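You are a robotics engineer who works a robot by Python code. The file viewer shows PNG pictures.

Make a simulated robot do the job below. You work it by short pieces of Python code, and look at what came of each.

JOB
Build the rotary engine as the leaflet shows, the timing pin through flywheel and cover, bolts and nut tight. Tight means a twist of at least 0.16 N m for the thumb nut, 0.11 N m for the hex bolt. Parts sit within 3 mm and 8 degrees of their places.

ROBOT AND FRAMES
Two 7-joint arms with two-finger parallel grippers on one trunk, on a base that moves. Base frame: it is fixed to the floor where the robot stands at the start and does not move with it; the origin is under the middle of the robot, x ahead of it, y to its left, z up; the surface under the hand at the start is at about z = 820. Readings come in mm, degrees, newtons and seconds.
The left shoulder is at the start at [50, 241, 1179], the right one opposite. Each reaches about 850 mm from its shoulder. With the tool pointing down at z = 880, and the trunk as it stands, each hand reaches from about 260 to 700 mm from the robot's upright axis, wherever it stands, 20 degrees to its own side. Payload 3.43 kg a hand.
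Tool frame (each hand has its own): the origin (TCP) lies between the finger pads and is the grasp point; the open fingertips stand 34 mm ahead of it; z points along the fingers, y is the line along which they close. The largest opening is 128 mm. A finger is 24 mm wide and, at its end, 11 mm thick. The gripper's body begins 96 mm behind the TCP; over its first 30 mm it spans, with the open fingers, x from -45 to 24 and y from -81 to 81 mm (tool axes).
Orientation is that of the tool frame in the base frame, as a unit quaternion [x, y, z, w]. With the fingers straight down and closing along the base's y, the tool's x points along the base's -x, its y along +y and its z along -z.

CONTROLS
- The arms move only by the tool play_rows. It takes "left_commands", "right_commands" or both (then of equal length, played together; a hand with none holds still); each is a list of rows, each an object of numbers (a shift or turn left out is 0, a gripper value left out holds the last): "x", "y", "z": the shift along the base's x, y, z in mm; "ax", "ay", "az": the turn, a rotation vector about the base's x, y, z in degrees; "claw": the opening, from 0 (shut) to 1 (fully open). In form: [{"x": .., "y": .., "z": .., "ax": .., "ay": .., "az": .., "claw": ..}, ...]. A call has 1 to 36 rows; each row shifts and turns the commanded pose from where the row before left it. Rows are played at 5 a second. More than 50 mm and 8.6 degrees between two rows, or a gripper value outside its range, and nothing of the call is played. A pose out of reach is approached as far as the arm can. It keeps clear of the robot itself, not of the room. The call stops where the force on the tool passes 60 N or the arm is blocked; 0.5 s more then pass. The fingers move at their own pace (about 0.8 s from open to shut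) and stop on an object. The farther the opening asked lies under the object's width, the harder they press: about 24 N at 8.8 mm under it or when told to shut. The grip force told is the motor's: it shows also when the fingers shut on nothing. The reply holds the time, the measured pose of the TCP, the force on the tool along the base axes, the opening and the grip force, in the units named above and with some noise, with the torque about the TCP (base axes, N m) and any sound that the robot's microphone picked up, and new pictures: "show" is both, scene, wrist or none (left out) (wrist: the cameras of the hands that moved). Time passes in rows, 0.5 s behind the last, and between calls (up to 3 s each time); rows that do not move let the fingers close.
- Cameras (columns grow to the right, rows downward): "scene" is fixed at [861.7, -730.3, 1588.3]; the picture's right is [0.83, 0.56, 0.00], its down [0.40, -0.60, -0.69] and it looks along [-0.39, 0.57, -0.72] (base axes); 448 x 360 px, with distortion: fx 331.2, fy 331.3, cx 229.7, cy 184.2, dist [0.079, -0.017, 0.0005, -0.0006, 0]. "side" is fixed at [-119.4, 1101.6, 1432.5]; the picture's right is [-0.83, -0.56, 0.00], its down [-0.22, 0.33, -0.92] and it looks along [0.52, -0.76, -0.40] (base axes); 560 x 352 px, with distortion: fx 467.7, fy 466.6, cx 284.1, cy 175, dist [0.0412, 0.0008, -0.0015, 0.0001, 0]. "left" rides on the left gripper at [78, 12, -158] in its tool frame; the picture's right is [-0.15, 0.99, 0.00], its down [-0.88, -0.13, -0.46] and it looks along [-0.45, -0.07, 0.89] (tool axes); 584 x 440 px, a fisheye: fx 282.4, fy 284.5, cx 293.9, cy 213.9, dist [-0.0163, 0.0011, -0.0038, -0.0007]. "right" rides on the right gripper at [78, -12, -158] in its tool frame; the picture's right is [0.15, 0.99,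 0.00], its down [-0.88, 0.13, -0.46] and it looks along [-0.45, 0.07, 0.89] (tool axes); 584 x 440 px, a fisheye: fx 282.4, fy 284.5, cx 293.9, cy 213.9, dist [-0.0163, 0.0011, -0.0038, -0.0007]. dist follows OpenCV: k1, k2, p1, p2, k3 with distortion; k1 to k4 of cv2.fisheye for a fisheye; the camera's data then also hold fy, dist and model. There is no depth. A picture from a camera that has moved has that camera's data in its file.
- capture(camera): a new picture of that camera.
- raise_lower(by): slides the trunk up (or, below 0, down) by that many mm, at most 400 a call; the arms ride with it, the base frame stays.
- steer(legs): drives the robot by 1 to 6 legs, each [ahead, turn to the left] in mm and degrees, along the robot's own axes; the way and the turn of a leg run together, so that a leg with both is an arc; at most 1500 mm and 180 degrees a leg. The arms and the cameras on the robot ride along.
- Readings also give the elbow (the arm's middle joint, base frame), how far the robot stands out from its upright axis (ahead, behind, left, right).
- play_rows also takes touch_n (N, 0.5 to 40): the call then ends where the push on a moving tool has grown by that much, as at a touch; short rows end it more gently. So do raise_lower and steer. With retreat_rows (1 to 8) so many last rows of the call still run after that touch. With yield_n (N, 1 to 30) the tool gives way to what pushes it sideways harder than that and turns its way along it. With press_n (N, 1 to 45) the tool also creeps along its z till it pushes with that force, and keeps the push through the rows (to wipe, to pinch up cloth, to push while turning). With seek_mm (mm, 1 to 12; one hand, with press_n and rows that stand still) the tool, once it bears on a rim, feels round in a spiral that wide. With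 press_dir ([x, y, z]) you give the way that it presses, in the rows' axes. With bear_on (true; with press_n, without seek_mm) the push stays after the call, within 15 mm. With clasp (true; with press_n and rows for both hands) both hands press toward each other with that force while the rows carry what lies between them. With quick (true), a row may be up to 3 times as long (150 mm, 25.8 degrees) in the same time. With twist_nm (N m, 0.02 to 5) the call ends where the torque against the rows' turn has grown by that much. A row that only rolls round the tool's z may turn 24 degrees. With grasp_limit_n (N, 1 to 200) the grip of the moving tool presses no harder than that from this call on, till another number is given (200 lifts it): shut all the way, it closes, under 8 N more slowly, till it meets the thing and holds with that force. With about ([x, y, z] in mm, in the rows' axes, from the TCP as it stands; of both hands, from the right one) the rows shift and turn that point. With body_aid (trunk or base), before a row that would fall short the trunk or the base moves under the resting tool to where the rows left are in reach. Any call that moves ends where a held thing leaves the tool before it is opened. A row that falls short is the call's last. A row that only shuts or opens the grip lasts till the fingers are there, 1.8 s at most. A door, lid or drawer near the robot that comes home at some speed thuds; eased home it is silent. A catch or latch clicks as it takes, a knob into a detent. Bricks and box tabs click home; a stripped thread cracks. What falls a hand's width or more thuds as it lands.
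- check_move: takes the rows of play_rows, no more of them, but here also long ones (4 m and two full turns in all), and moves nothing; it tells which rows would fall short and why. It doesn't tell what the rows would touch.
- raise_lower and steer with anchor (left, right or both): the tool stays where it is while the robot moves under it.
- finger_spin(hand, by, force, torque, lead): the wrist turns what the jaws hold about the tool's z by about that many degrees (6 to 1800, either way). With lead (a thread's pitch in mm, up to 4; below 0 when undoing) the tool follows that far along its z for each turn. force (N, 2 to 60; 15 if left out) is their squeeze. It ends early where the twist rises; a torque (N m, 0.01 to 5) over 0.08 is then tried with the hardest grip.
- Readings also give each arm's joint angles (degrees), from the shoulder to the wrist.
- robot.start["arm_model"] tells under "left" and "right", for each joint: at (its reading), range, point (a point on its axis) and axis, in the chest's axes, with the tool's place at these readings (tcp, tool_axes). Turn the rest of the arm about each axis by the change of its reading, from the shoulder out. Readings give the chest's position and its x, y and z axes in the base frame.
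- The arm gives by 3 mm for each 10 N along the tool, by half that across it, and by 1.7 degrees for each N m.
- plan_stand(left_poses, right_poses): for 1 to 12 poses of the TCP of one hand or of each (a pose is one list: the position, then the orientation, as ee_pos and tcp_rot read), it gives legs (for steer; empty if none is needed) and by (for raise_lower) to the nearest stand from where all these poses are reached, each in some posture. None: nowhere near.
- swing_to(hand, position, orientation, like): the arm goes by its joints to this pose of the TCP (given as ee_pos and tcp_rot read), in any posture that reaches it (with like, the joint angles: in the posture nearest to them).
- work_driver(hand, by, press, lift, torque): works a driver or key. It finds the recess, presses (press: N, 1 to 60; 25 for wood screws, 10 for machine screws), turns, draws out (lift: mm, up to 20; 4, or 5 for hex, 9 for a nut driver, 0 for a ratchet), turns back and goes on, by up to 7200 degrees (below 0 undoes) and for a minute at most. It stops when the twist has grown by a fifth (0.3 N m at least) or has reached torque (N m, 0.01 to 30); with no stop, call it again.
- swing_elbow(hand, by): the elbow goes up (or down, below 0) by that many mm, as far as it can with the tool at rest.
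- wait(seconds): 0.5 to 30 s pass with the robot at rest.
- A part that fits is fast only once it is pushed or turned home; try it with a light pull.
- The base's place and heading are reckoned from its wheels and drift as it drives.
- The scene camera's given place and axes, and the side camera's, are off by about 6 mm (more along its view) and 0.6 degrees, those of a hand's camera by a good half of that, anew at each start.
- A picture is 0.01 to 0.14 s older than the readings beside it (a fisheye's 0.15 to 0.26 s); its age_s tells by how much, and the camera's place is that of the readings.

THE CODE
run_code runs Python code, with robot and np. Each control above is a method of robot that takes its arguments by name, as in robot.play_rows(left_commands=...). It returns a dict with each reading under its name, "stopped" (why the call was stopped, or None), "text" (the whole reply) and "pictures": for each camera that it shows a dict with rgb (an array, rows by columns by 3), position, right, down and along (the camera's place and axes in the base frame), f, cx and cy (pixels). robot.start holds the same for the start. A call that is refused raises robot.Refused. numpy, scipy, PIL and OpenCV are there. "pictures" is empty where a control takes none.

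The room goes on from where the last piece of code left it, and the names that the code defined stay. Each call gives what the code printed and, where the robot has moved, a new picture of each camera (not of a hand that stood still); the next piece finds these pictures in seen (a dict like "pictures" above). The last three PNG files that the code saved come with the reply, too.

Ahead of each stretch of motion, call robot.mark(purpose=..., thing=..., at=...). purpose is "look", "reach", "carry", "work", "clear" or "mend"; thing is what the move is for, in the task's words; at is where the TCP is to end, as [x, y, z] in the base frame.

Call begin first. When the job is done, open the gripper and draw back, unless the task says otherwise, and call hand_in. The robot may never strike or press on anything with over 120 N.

Request:
begin()

```text
The code runs in /workdir/runs/start0.
t: 0.0
left_ee_pos: [438.5, 44.0, 1090.3]
left_tcp_rot: [0.0, 1.0, 0.0, 0.001]
left_wrist_force: [0.2, -0.1, 0.4]
left_wrist_torque: [0.0, 0.02, 0.01]
left_grip_width: 127.9
left_grasp_force: 0.0
left_joint angles: [110.6, 18.7, -89.7, 90.0, -70.4, 96.8, -107.5]
left_elbow: [331.9, 320.6, 1283.5]
right_ee_pos: [366.4, -351.4, 1078.2]
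right_tcp_rot: [0.0, 1.0, 0.0, 0.0]
right_wrist_force: [-0.3, 0.5, 0.4]
right_wrist_torque: [-0.02, 0.0, 0.02]
right_grip_width: 128.4
right_grasp_force: 0.1
right_joint angles: [-15.6, 119.7, 26.3, 114.8, -60.7, 85.3, -145.5]
right_elbow: [111.5, -507.8, 1330.4]
trunk travel left (down, up): [-350.0, 51.0]
robot x, y, heading: [0.5, 2.2, 0.3]
stands out: [483.0, 280.0, 378.0, 580.0]
chest position: [1.0, 0.1, 1177.9]
chest axes: [[1.0, 0.0, 0.0], [0.0, 1.0, 0.0], [0.0, 0.0, 1.0]]
at 0 s; pictures: scene, right, left, side
```

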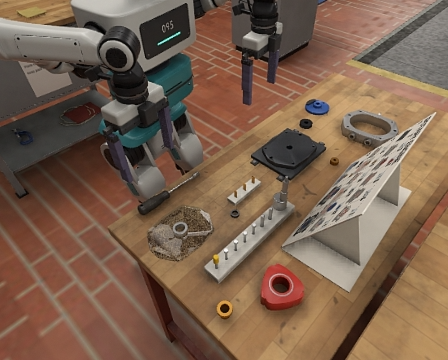

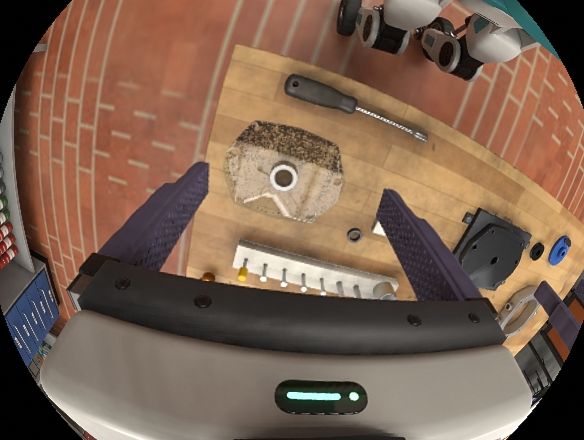

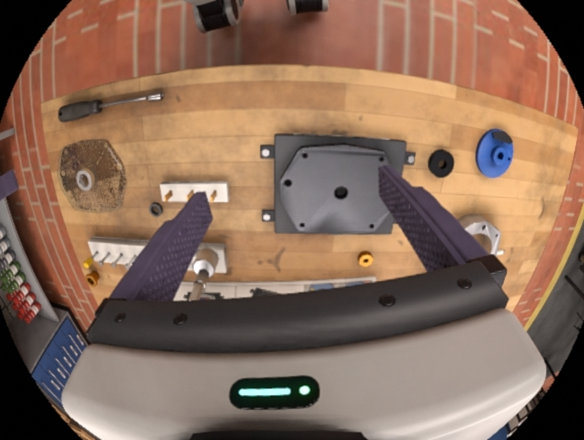

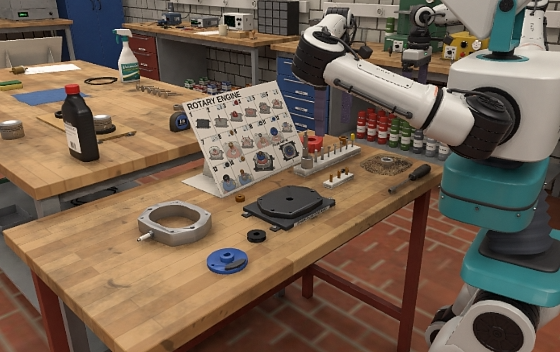

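```python
from PIL import Image
import cv2, os
print(os.getcwd())
print(robot.start.keys())
P=robot.start['pictures']
for k,v in P.items():
    print(k,{a:(b if a!='rgb' else b.shape) for a,b in v.items()})
print(robot.start['arm_model'])
def save(img,name,s=1,box=None):
    if box is not None:
        x0,y0,x1,y1=box; img=img[y0:y1,x0:x1]
    if s!=1: img=cv2.resize(img,None,fx=s,fy=s,interpolation=cv2.INTER_CUBIC)
    Image.fromarray(img).save(name)
save(P['side']['rgb'],'a.png',5,(170,70,450,290))
save(P['scene']['rgb'],'b.png',4,(110,70,448,340))
save(P['left']['rgb'],'c.png',2.5)
```

```text
/workdir/runs/start0
dict_keys(['stopped', 'text', 't', 'left_ee_pos', 'left_tcp_rot', 'left_wrist_force', 'left_wrist_torque', 'left_grip_width', 'left_grasp_force', 'left_joint angles', 'left_elbow', 'right_ee_pos', 'right_tcp_rot', 'right_wrist_force', 'right_wrist_torque', 'right_grip_width', 'right_grasp_force', 'right_joint angles', 'right_elbow', 'trunk travel left (down, up)', 'robot x, y, heading', 'stands out', 'chest position', 'chest axes', 'pictures', 'arm_model'])
scene {'position': array([ 861.7, -730.3, 1588.3]), 'right': array([0.8292, 0.5589, 0.    ]), 'down': array([ 0.4036, -0.5987, -0.6919]), 'along': array([-0.3867,  0.5737, -0.722 ]), 'f': 331.2, 'cx': 229.7, 'cy': 184.2, 'fy': 331.3, 'dist': array([ 0.079 , -0.017 ,  0.0005, -0.0006,  0.    ]), 'model': 'radial', 'age_s': 0.044, 'rgb': (360, 448, 3)}
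right {'position': array([ 288.7, -362.4, 1236.6]), 'right': array([-1.441e-01,  9.896e-01,  4.000e-04]), 'down': array([0.8808, 0.1281, 0.4558]), 'along': array([ 0.451 ,  0.066 , -0.8901]), 'f': 282.4, 'cx': 293.9, 'cy': 213.9, 'fy': 284.5, 'dist': array([-0.0163,  0.0011, -0.0038, -0.0007]), 'model': 'fisheye', 'age_s': 0.228, 'rgb': (440, 584, 3)}
left {'position': array([ 361. ,   55.9, 1248.5]), 'right': array([ 1.449e-01,  9.895e-01, -5.000e-04]), 'down': array([ 0.8811, -0.1287,  0.455 ]), 'along': array([ 0.4501, -0.0663, -0.8905]), 'f': 282.4, 'cx': 293.9, 'cy': 213.9, 'fy': 284.5, 'dist': array([-0.0163,  0.0011, -0.0038, -0.0007]), 'model': 'fisheye', 'age_s': 0.198, 'rgb': (440, 584, 3)}
side {'position': array([-119.4, 1101.6, 1432.5]), 'right': array([-0.8274, -0.5616,  0.    ]), 'down': array([-0.2226,  0.3279, -0.9181]), 'along': array([ 0.5157, -0.7597, -0.3963]), 'f': 467.7, 'cx': 284.1, 'cy': 175.0, 'fy': 466.6, 'dist': array([ 0.0412,  0.0008, -0.0015,  0.0001,  0.    ]), 'model': 'radial', 'age_s': 0.038, 'rgb': (352, 560, 3)}
{'left': {'at': [110.61, 18.69, -89.7, 89.97, -70.4, 96.76, -107.48], 'range': [[-66.0, 170.0], [-23.0, 147.0], [-147.0, 147.0], [2.0, 144.0], [-164.0, 164.0], [-115.0, 115.0], [-172.0, 172.0]], 'point': [[50.0, 176.7, 0.0], [50.0, 241.1, 0.0], [132.5, 270.9, 31.0], [330.8, 321.5, 105.7], [377.2, 237.0, 123.7], [438.1, 43.8, 147.8], [438.1, 43.8, 92.8]], 'axis': [[0.0, -1.0, 0.0], [-0.352, 0.0, 0.936], [-0.8866, -0.3204, -0.3335], [0.3536, -0.005, -0.9354], [-0.2985, 0.9471, -0.1179], [0.9537, 0.3007, 0.0003], [-0.0004, 0.0002, 1.0]], 'slides': [False, False, False, False, False, False, False], 'tcp': [438.2, 43.8, -88.2], 'tool_axes': [[-1.0, -0.0004, -0.0004], [-0.0004, 1.0, -0.0002], [0.0004, -0.0002, -1.0]]}, 'right': {'at':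 [-15.58, 119.7, 26.3, 114.81, -60.7, 85.28, -145.5], 'range': [[-66.0, 170.0], [-23.0, 147.0], [-147.0, 147.0], [2.0, 144.0], [-164.0, 164.0], [-115.0, 115.0], [-172.0, 172.0]], 'point': [[50.0, -176.8, 0.0], [50.0, -241.2, 0.0], [62.4, -321.9, 44.4], [110.6, -506.0, 150.5], [200.0, -465.9, 152.4], [367.7, -350.9, 135.6], [367.7, -350.9, 80.6]], 'axis': [[0.0, -1.0, 0.0], [-0.9632, 0.0, 0.2686], [0.1331, -0.8686, 0.4772], [-0.2176, 0.4442, 0.8691], [0.8219, 0.5637, -0.0823], [-0.5656, 0.8247, 0.0001], [-0.0001, 0.0001, -1.0]], 'slides': [False, False, False, False, False, False, False], 'tcp': [367.7, -350.8, -100.4], 'tool_axes': [[-1.0, 0.001, 0.0001], [0.001, 1.0, 0.0001], [-0.0001, 0.0001, -1.0]]}}
at 0 s; pictures: a.png, b.png, c.png
```

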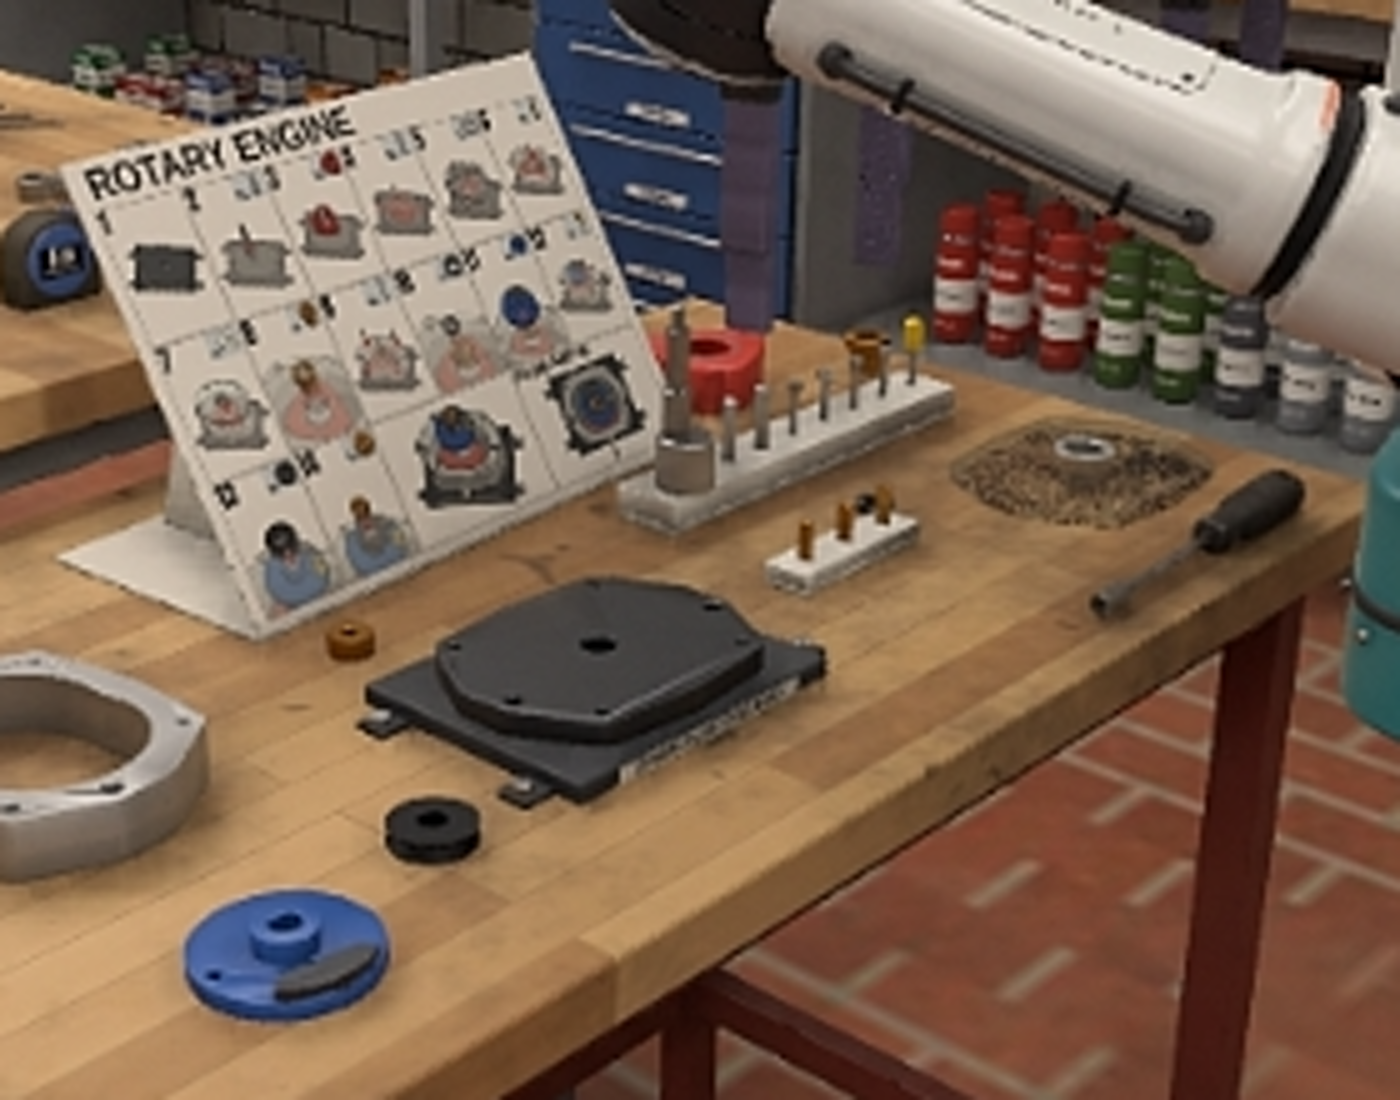

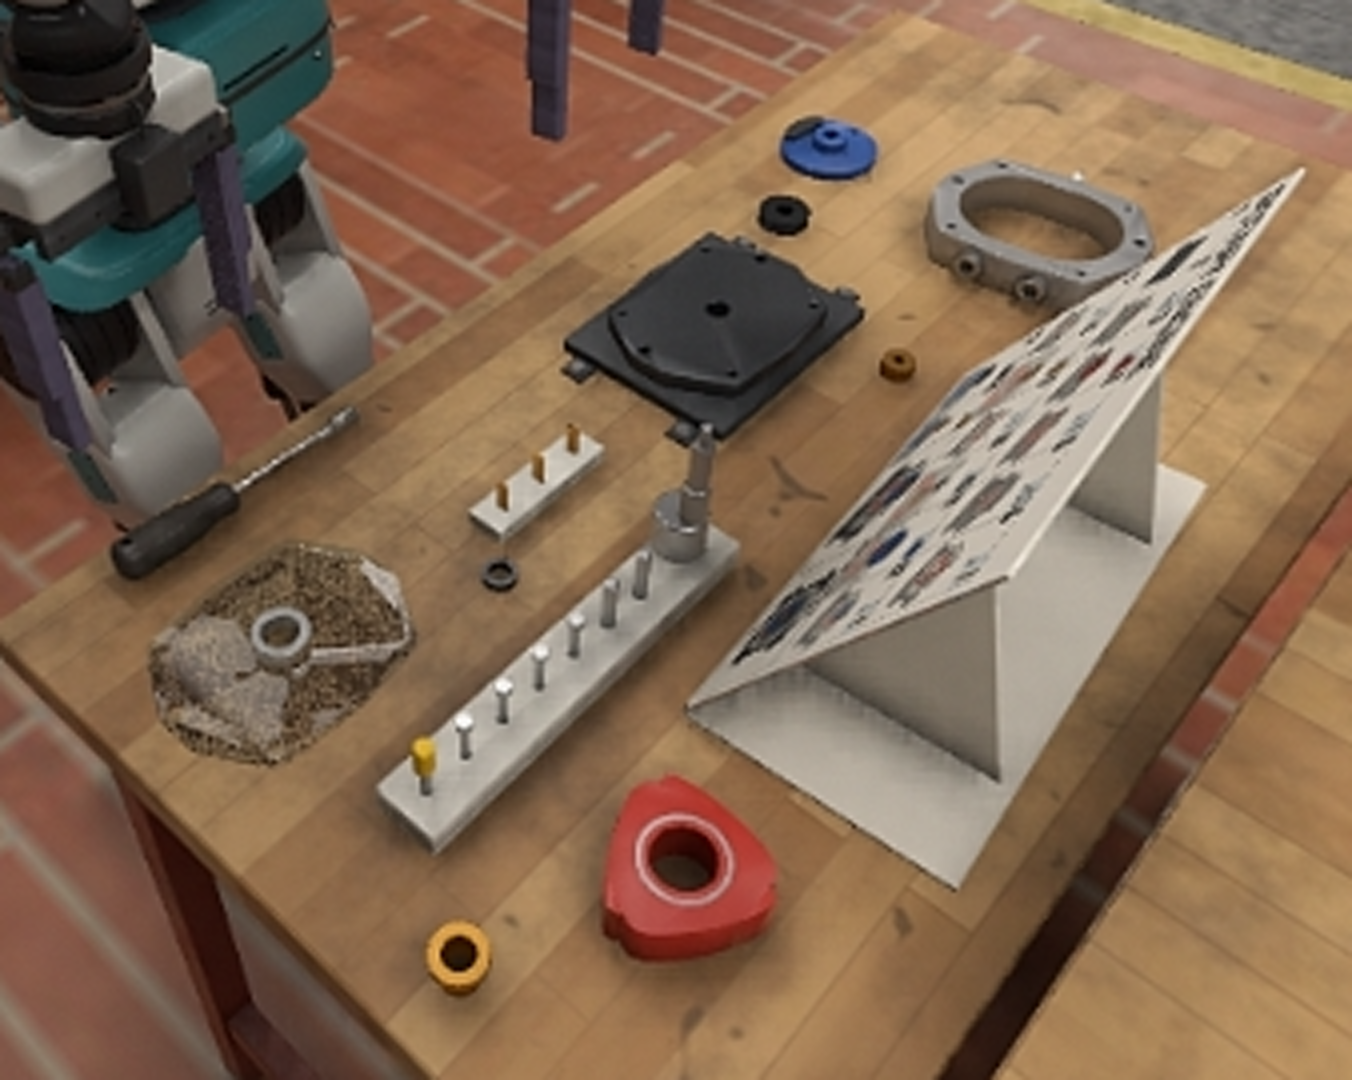

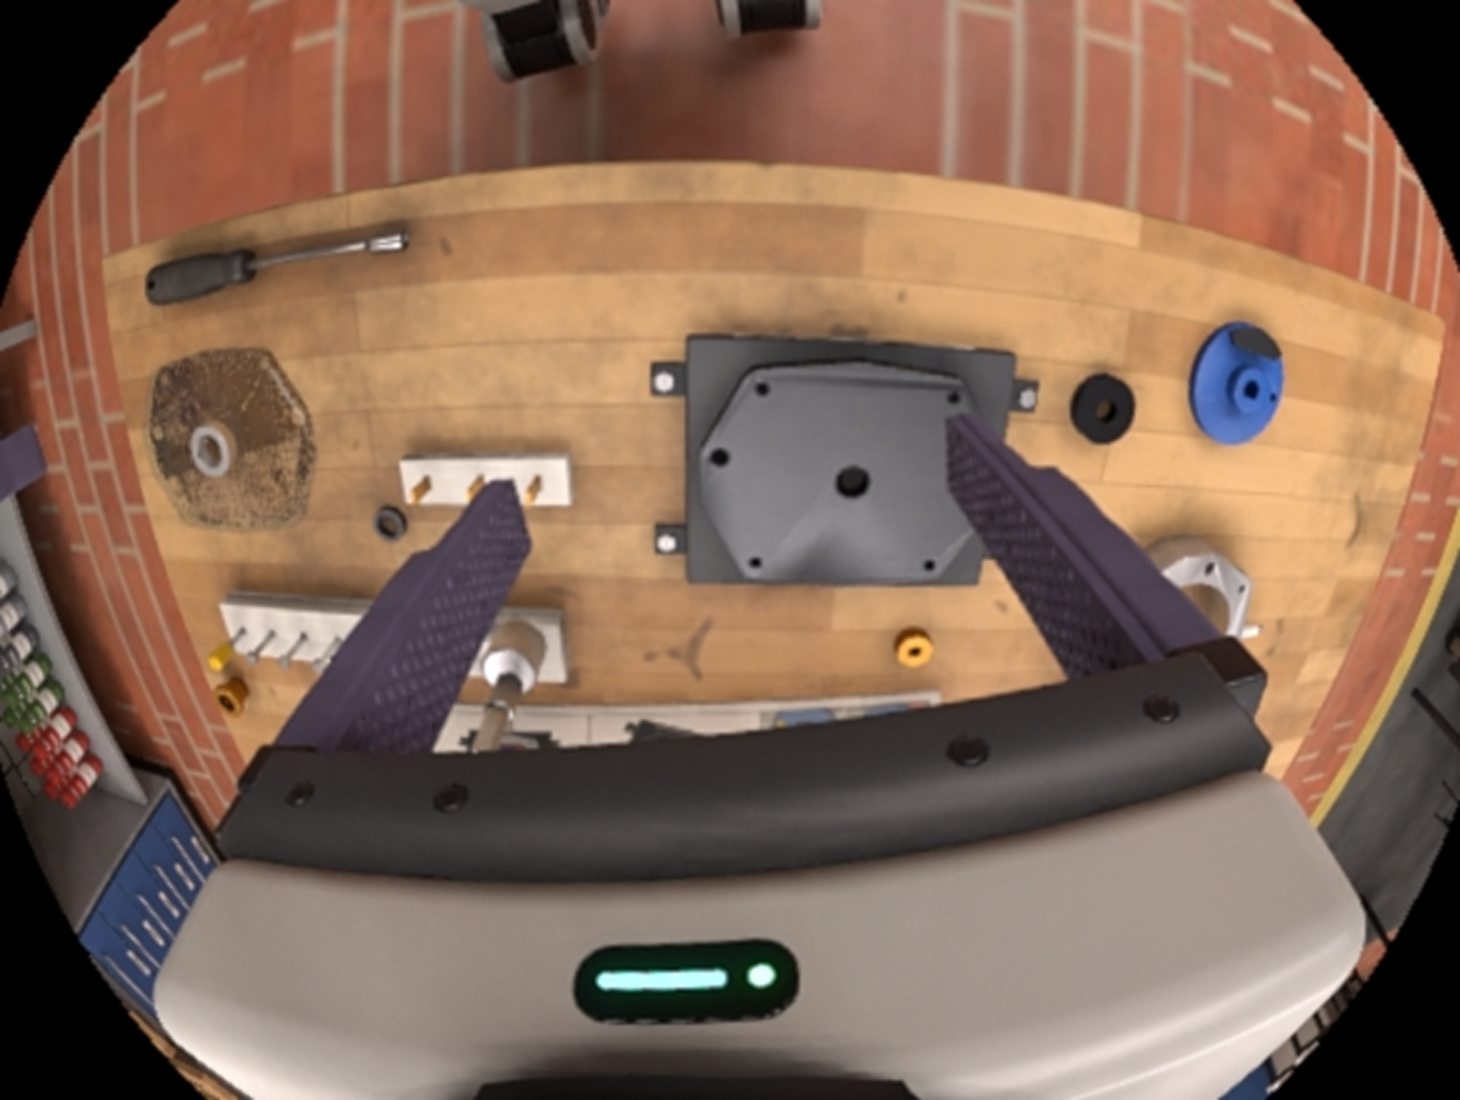

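```python
from scipy.spatial.transform import Rotation as Rot
from scipy.optimize import least_squares
np.set_printoptions(precision=2,suppress=True,linewidth=150)
def camR(c): return np.array([c['right'],c['down'],c['along']],float)
def proj(c,X):
    X=np.asarray(X,float); sh=X.shape[:-1]; X=X.reshape(-1,3)
    p=(X-c['position'])@camR(c).T
    d=c['dist']
    if c['model']=='fisheye':
        r=np.hypot(p[:,0],p[:,1])+1e-12; th=np.arctan2(r,p[:,2]); t2=th*th
        td=th*(1+d[0]*t2+d[1]*t2**2+d[2]*t2**3+d[3]*t2**4)
        x=p[:,0]/r*td; y=p[:,1]/r*td
    else:
        a=p[:,0]/p[:,2]; b=p[:,1]/p[:,2]; r2=a*a+b*b
        k=1+d[0]*r2+d[1]*r2*r2+d[4]*r2**3
        x=a*k+2*d[2]*a*b+d[3]*(r2+2*a*a); y=b*k+d[2]*(r2+2*b*b)+2*d[3]*a*b
    return np.stack([c['f']*x+c['cx'],c['fy']*y+c['cy']],-1).reshape(sh+(2,))
def ray(c,uv):
    uv=np.asarray(uv,float); sh=uv.shape[:-1]; uv=uv.reshape(-1,2)
    x=(uv[:,0]-c['cx'])/c['f']; y=(uv[:,1]-c['cy'])/c['fy']; d=c['dist']
    if c['model']=='fisheye':
        td=np.hypot(x,y)+1e-12; th=td.copy()
        for i in range(20):
            t2=th*th; th=td/(1+d[0]*t2+d[1]*t2**2+d[2]*t2**3+d[3]*t2**4)
        v=np.stack([x/td*np.sin(th),y/td*np.sin(th),np.cos(th)],-1)
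    else:
        a=x.copy(); b=y.copy()
        for i in range(20):
            r2=a*a+b*b; k=1+d[0]*r2+d[1]*r2*r2+d[4]*r2**3
            a,b=(x-2*d[2]*a*b-d[3]*(r2+2*a*a))/k,(y-d[2]*(r2+2*b*b)-2*d[3]*a*b)/k
        v=np.stack([a,b,np.ones_like(a)],-1); v/=np.linalg.norm(v,axis=1)[:,None]
    return (v@camR(c)).reshape(sh+(3,))
def onz(c,uv,z):
    v=ray(c,uv); t=(z-c['position'][2])/v[...,2]
    return c['position']+v*t[...,None]
def tri(obs):
    A=np.zeros((3,3)); b=np.zeros(3)
    for c,uv in obs:
        v=ray(c,uv); M=np.eye(3)-np.outer(v,v); A+=M; b+=M@c['position']
    X=np.linalg.solve(A,b)
    return X,[np.round(proj(c,X)-np.array(uv),1).tolist() for c,uv in obs]
def cap(name,n=6):
    ims=[];cs=[]
    for i in range(n):
        r=robot.capture(camera=name); c=r['pictures'][name]; ims.append(c['rgb'].astype(np.float32)); cs.append(c)
    c=dict(cs[-1]); c['f32']=np.mean(ims,0); c['rgb']=np.clip(c['f32']+.5,0,255).astype(np.uint8)
    for k in ['position','right','down','along']: c[k]=np.mean([x[k] for x in cs],0)
    c['r']=r
    return c
def warp(c,O,U,V,w,h,s):
    # plane picture: pixel (i,j) -> O+U*i/s+V*j/s
    ii,jj=np.meshgrid(np.arange(int(w*s)),np.arange(int(h*s)))
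    X=np.array(O,float)+ii[...,None]/s*np.array(U,float)+jj[...,None]/s*np.array(V,float)
    uv=proj(c,X).astype(np.float32)
    return cv2.remap(c['rgb'],uv[...,0],uv[...,1],cv2.INTER_CUBIC)
r=robot.capture(camera='side'); print(r.keys(), r['text'])
S0={k:cap(k,12) for k in ['scene','side','left','right']}
for k in S0: print(k,S0[k]['position'],S0[k]['along'])
save(S0['side']['rgb'],'a.png',10,(178,76,318,202))
save(S0['right']['rgb'],'b.png',4,(180,30,584,320))
```

```text
dict_keys(['stopped', 'text', 'taken', 'pictures']) taken
scene [ 861.7 -730.3 1588.3] [-0.39  0.57 -0.72]
side [-119.4 1101.6 1432.5] [ 0.52 -0.76 -0.4 ]
left [ 361.    55.9 1248.5] [ 0.45 -0.07 -0.89]
right [ 288.7 -362.4 1236.6] [ 0.45  0.07 -0.89]
at 0 s; pictures: a.png, b.png
```

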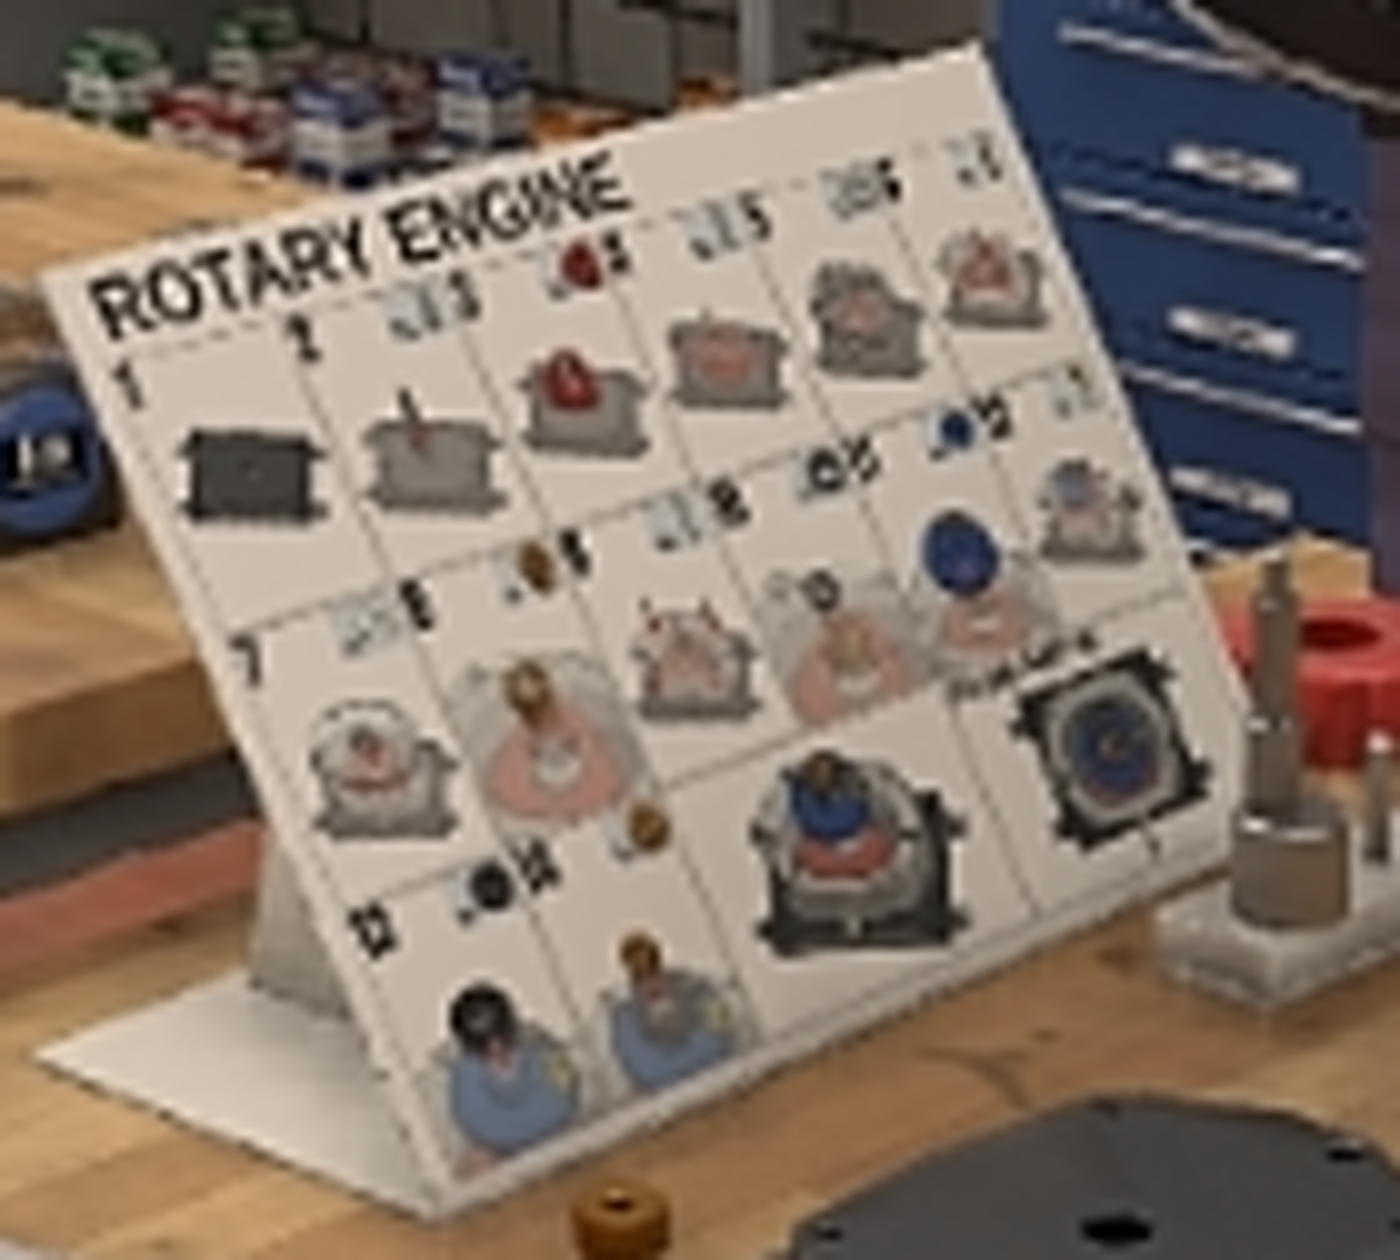

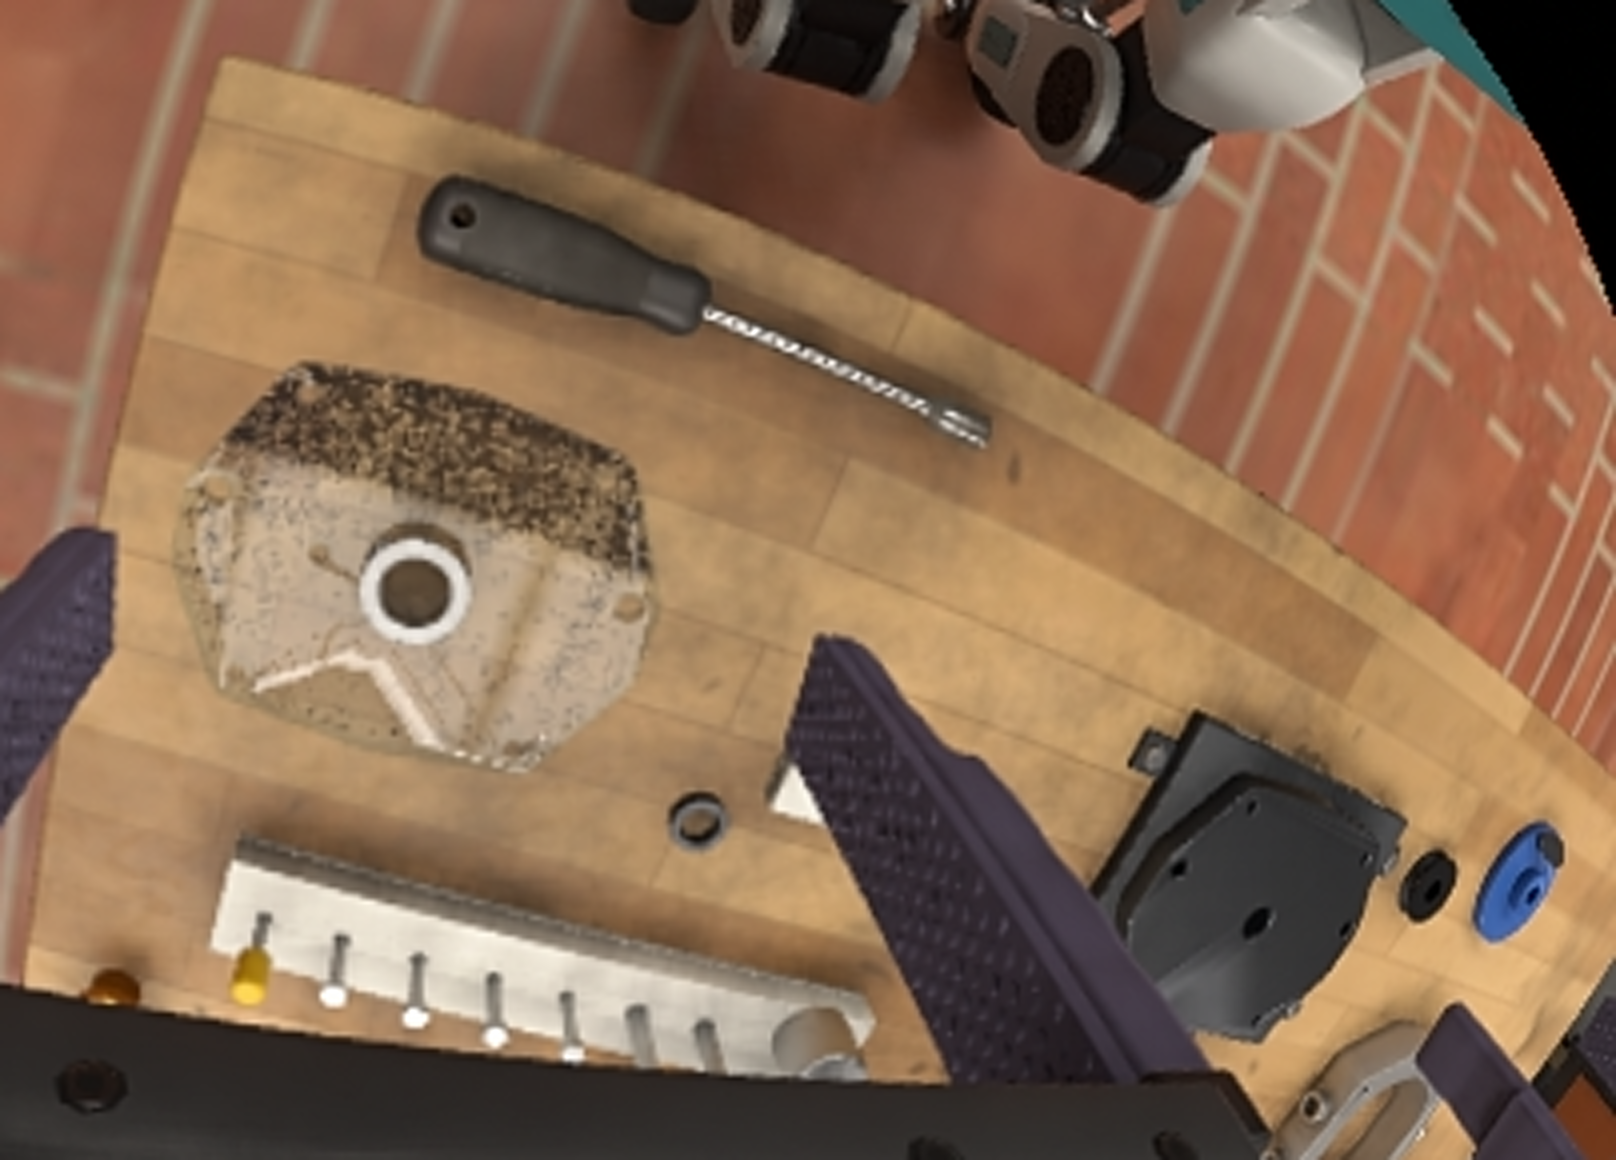

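```python
def U(p,s,o): return (o[0]+(p[0]+.5)/s-.5,o[1]+(p[1]+.5)/s-.5)
sc,sd,L0,R0=S0['scene'],S0['side'],S0['left'],S0['right']
a10=lambda p:U(p,10,(178,76)); b4=lambda p:U(p,4,(110,70)); a5=lambda p:U(p,5,(170,70)); l25=lambda p:U(p,2.5,(0,0)); r4=lambda p:U(p,4,(180,30))
print('TL',tri([(sd,a10((40,268))),(sc,b4((1303,170)))]))
print('TR',tri([(sd,a10((980,45))),(sc,b4((1007,578)))]))
print('BL',tri([(sd,a10((432,1218))),(sc,b4((975,365))),(L0,l25((940,692)))]))
print('BR',onz(sc,b4((688,708)),822))
print('base hole',tri([(sd,a5((598,645))),(sc,b4((718,309))),(L0,l25((852,481))),(R0,r4((1258,921)))]))
print('nut',tri([(sd,a5((350,630))),(sc,b4((897,359))),(L0,l25((914,651)))]))
print('pulley',tri([(sd,a5((433,819))),(sc,b4((786,210))),(L0,l25((1106,409)))]))
print('fly',tri([(sd,a5((286,921))),(sc,b4((831,132))),(L0,l25((1252,390)))]))
print('cover',tri([(sd,a5((1083,443))),(sc,b4((281,632))),(L0,l25((209,451))),(R0,r4((415,591)))]))
print('shaft top',tri([(sd,a5((680,312))),(sc,b4((706,428)))]))
print('pin top',tri([(sd,a5((913,318))),(sc,b4((423,745))),(R0,r4((248,990)))]))
print('rotor',tri([(sd,a5((711,347))),(sc,b4((685,858)))]))
print('bush',tri([(sd,a5((866,337))),(sc,b4((458,953)))]))
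def top(c,x0,x1,y0,y1,z,s):
    # robot view: up=+x, right=-y
    return warp(c,[x1,y1,z],[0,-1,0],[-1,0,0],y1-y0,x1-x0,s)
def grid(img,x0,x1,y0,y1,s,step=50):
    img=img.copy()
    for x in range(int(np.ceil(x0/step))*step,int(x1)+1,step):
        j=int((x1-x)*s); cv2.line(img,(0,j),(12,j),(255,255,0),1); cv2.putText(img,str(x),(14,j+4),0,.45,(255,255,0),1)
        for y in range(int(np.ceil(y0/step))*step,int(y1)+1,step):
            i=int((y1-y)*s); cv2.drawMarker(img,(i,j),(0,255,255),cv2.MARKER_CROSS,6,1)
    for y in range(int(np.ceil(y0/step))*step,int(y1)+1,step):
        i=int((y1-y)*s); cv2.line(img,(i,0),(i,12),(255,255,0),1); cv2.putText(img,str(y),(i-14,26),0,.45,(255,255,0),1)
    return img
B=(200,850,-520,520)
save(grid(top(sc,*B,820,1.5),*B,1.5),'a.png')
save(grid(top(L0,*B,820,1.5),*B,1.5),'b.png')
```

```text
TL (array([ 883.69,  162.25, 1088.7 ]), [[-1.3, -1.3], [-2.0, 1.3]])
TR (array([ 843.32, -257.25, 1083.97]), [[-0.8, -0.4], [-1.8, 0.5]])
BL (array([737.43, 175.67, 829.26]), [[-0.5, -2.3], [-2.8, 3.1], [5.0, 0.8]])
BR [ 698.33 -236.67  822.  ]
base hole (array([536.22, 108.75, 848.71]), [[0.2, -0.9], [-1.5, 1.8], [3.7, -0.5], [0.3, 1.7]])
nut (array([684.89, 148.83, 835.62]), [[0.1, -1.4], [-1.2, 1.8], [3.4, 0.1]])
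pulley (array([515.56, 293.37, 832.28]), [[-0.5, -1.1], [-1.5, 1.7], [3.5, 0.9]])
fly (array([503.99, 419.6 , 844.23]), [[-0.7, -1.4], [-1.1, 2.0], [3.2, 0.0]])
cover (array([ 437.47, -355.31,  841.43]), [[0.8, -0.2], [-1.6, 0.4], [1.7, -0.7], [0.8, 4.0]])
shaft top (array([ 634.12, -127.66,  962.75]), [[-0.7, -0.2], [-0.9, 0.1]])
pin top (array([ 593.19, -398.68,  890.92]), [[0.7, 0.2], [-1.2, 1.6], [2.8, 2.9]])
rotor (array([ 747.24, -353.32,  853.34]), [[-1.4, -0.2], [-2.3, 0.0]])
bush (array([ 669.58, -468.9 ,  842.81]), [[-0.2, -0.0], [-0.3, 0.1]])
at 0 s; pictures: a.png, b.png
```

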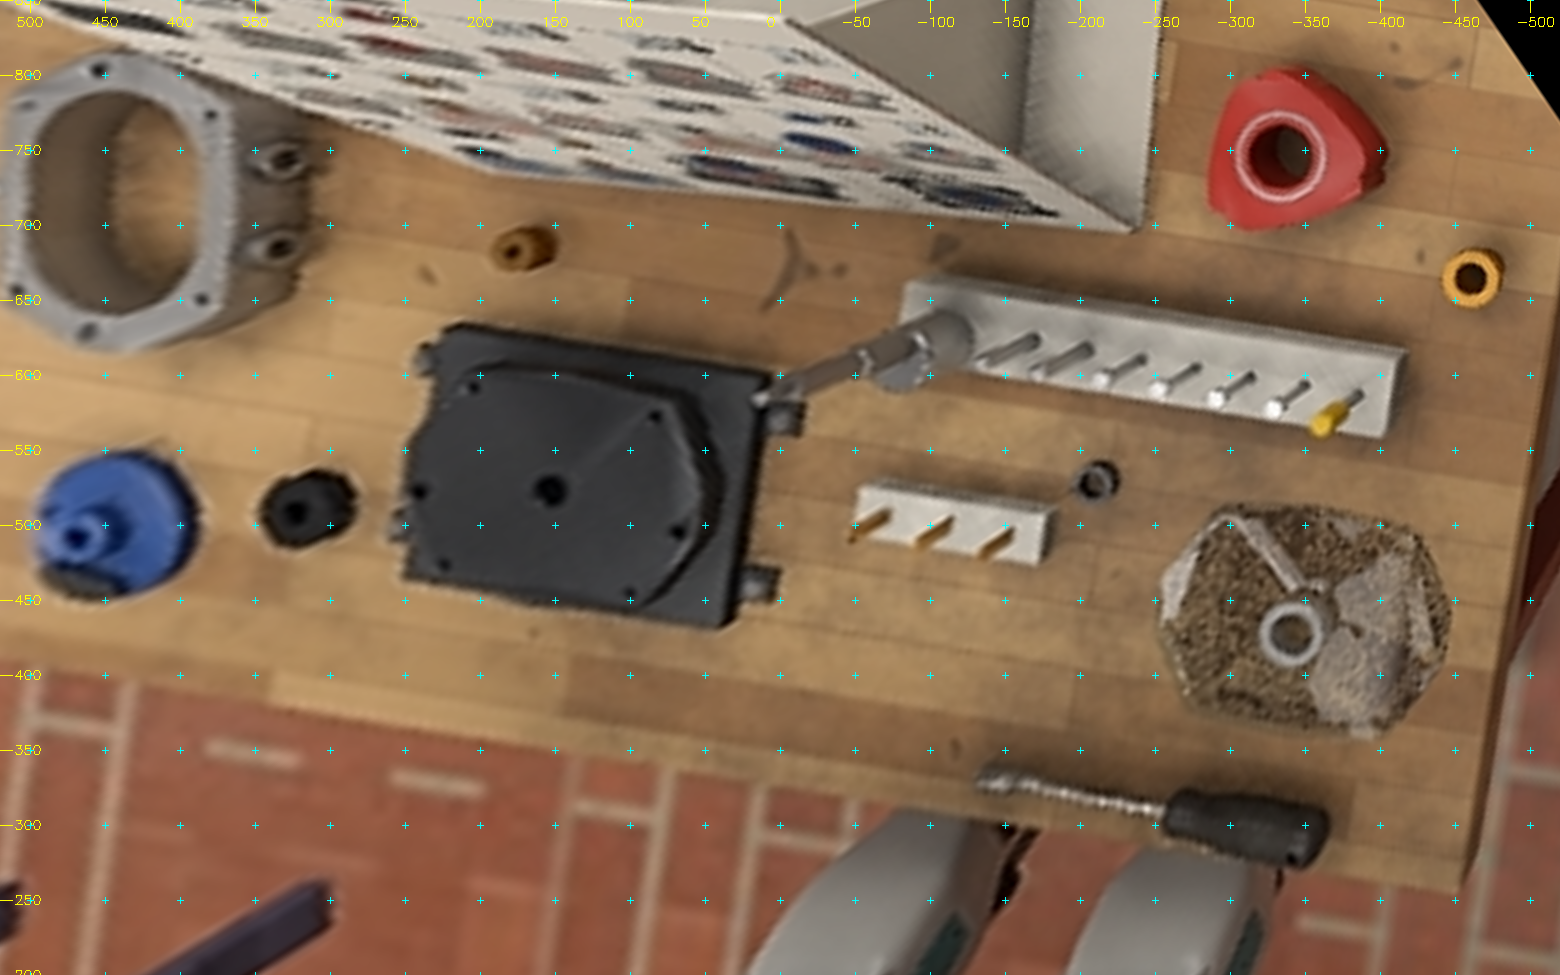

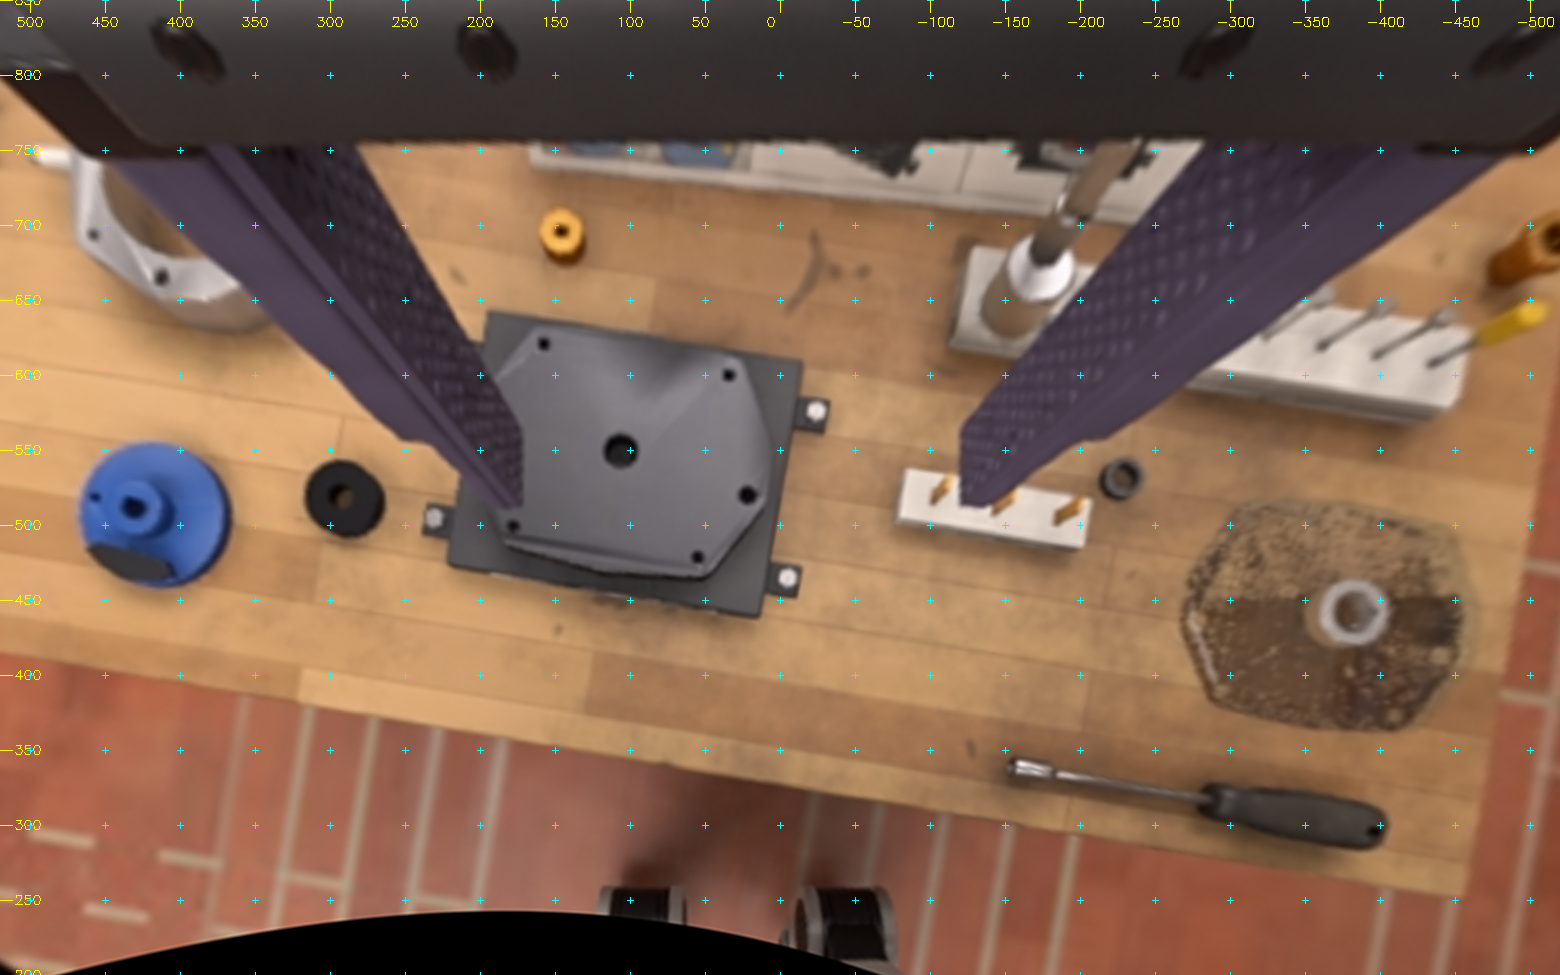

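```python
qd=[0,1,0,0]
rp=[[747,-353,860]+qd,[670,-469,850]+qd,[634,-128,950]+qd,[536,109,1020]+qd,[610,155,900]+qd,[540,200,880]+qd,[437,-355,850]+qd,[593,-398,880]+qd,[747,-353,960]+qd]
lp=[[715,400,860]+qd,[504,420,850]+qd,[536,109,1020]+qd,[685,149,850]+qd]
r=robot.plan_stand(left_poses=lp,right_poses=rp); print(r)
img=sd['rgb'].copy()
save(img,'a.png',3,(300,0,560,352))
save(sc['rgb'],'b.png',4,(60,0,300,260))
import inspect
print([m for m in dir(robot) if not m.startswith('_')])
```

```text
{'stopped': None, 'text': 'legs: None\nby: None', 'legs': None, 'by': None, 'pictures': {}}
['Refused', 'start']
at 0 s; pictures: scene, side, a.png, b.png
```

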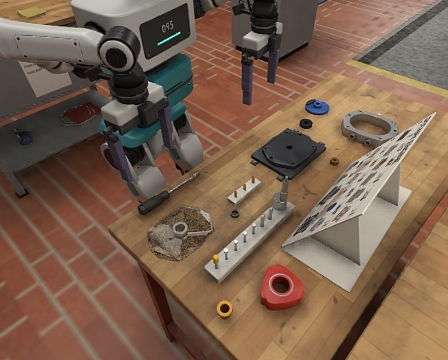

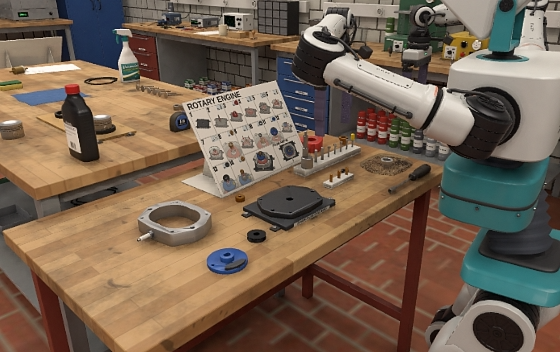

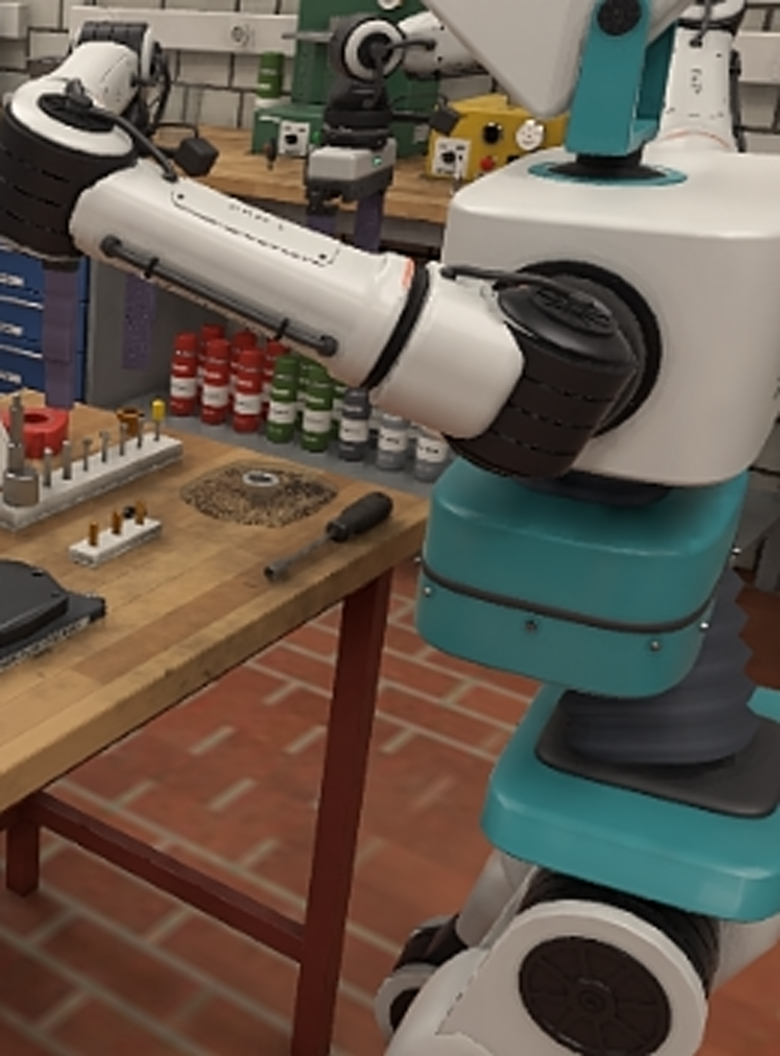

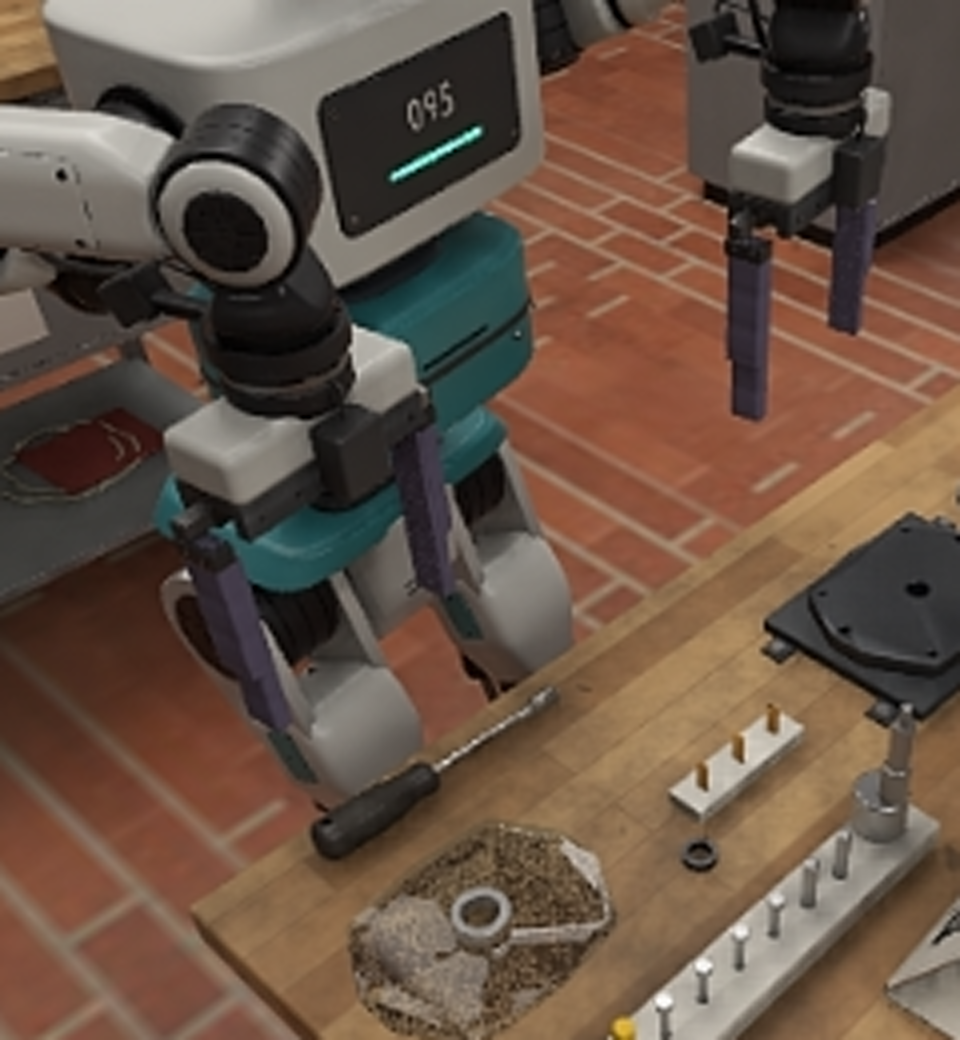

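```python
print(robot.plan_stand(right_poses=rp)['text'])
print(robot.plan_stand(left_poses=lp)['text'])
for p in rp: print(p[:3],robot.plan_stand(right_poses=[p])['text'].replace('\n',' '))
for p in lp: print(p[:3],robot.plan_stand(left_poses=[p])['text'].replace('\n',' '))
AM=robot.start['arm_model']
def fk(hand,q,full=False):
    m=AM[hand]; R=np.eye(3); t=np.zeros(3); pts=[]
    for i in range(7):
        a=np.array(m['axis'][i]); a=a/np.linalg.norm(a); p=np.array(m['point'][i])
        pts.append(R@p+t)
        Ri=Rot.from_rotvec(a*np.radians(q[i]-m['at'][i])).as_matrix()
        t=R@(p-Ri@p)+t; R=R@Ri
    T=R@np.array(m['tcp'])+t; A=R@np.array(m['tool_axes']).T
    return (T,A,np.array(pts)) if full else (T,A)
for h in AM:
    p=np.array(AM[h]['point']); print(h,np.linalg.norm(p[3]-p[1]),np.linalg.norm(p[5]-p[3]),np.linalg.norm(np.array(AM[h]['tcp'])-p[5]))
# torso front
s3=lambda p:U(p,3,(300,0)); c4=lambda p:U(p,4,(60,0))
print(tri([(sd,s3((418,560))),(sc,c4((533,303)))]))
for p in [(425,500),(417,620),(485,830),(378,1000)]:
    v=ray(sd,s3(p)); print(p,[ (sd['position']+v*(y-sd['position'][1])/v[1]).round() for y in (130,0,-130)])
```

```text
legs: [[0.0, -45.0], [106.1, 0.0], [0.0, 105.0]]
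by: 0.0
legs: [[0.0, 26.6], [167.7, 0.0], [0.0, -41.6]]
by: 0.0
[747, -353, 860] legs: [[0.0, -45.0], [106.1, 0.0], [0.0, 105.0]] by: 0.0
[670, -469, 850] legs: [[0.0, -26.6], [167.7, 0.0], [0.0, 26.6]] by: 0.0
[634, -128, 950] legs: [[150.0, 0.0]] by: 0.0
[536, 109, 1020] legs: [[0.0, 30.0]] by: 0.0
[610, 155, 900] legs: [[0.0, 63.4], [167.7, 0.0], [0.0, -48.4]] by: 0.0
[540, 200, 880] legs: [[0.0, 45.0], [212.1, 0.0], [0.0, -45.0]] by: 0.0
[437, -355, 850] legs: [] by: 0.0
[593, -398, 880] legs: [[0.0, -45.0], [106.1, 0.0], [0.0, 45.0]] by: 0.0
[747, -353, 960] legs: [[0.0, -45.0], [106.1, 0.0], [0.0, 105.0]] by: 0.0
[715, 400, 860] legs: [[0.0, 26.6], [167.7, 0.0], [0.0, -41.6]] by: 0.0
[504, 420, 850] legs: [] by: -100.0
[536, 109, 1020] legs: [[75.0, 0.0]] by: 0.0
[685, 149, 850] legs: [[0.0, -26.6], [167.7, 0.0], [0.0, 26.6]] by: 0.0
left 310.6208138550925 300.67089982238053 236.00002118643974
right 310.55055949072124 300.63005505105446 236.00002118643974
(array([130.45, 117.5 , 992.64]), [[-0.2, -0.0], [-0.1, -0.0]])
(425, 500) [array([ 128.,  130., 1046.]), array([161.,   0., 994.]), array([ 194., -130.,  942.])]
(417, 620) [array([121., 130., 950.]), array([154.,   0., 886.]), array([ 186., -130.,  821.])]
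(485, 830) [array([ 49., 130., 791.]), array([ 72.,   0., 705.]), array([  95., -130.,  619.])]
(378, 1000) [array([109., 130., 595.]), array([139.,   0., 483.]), array([ 170., -130.,  371.])]
at 0 s; pictures: scene, side
```

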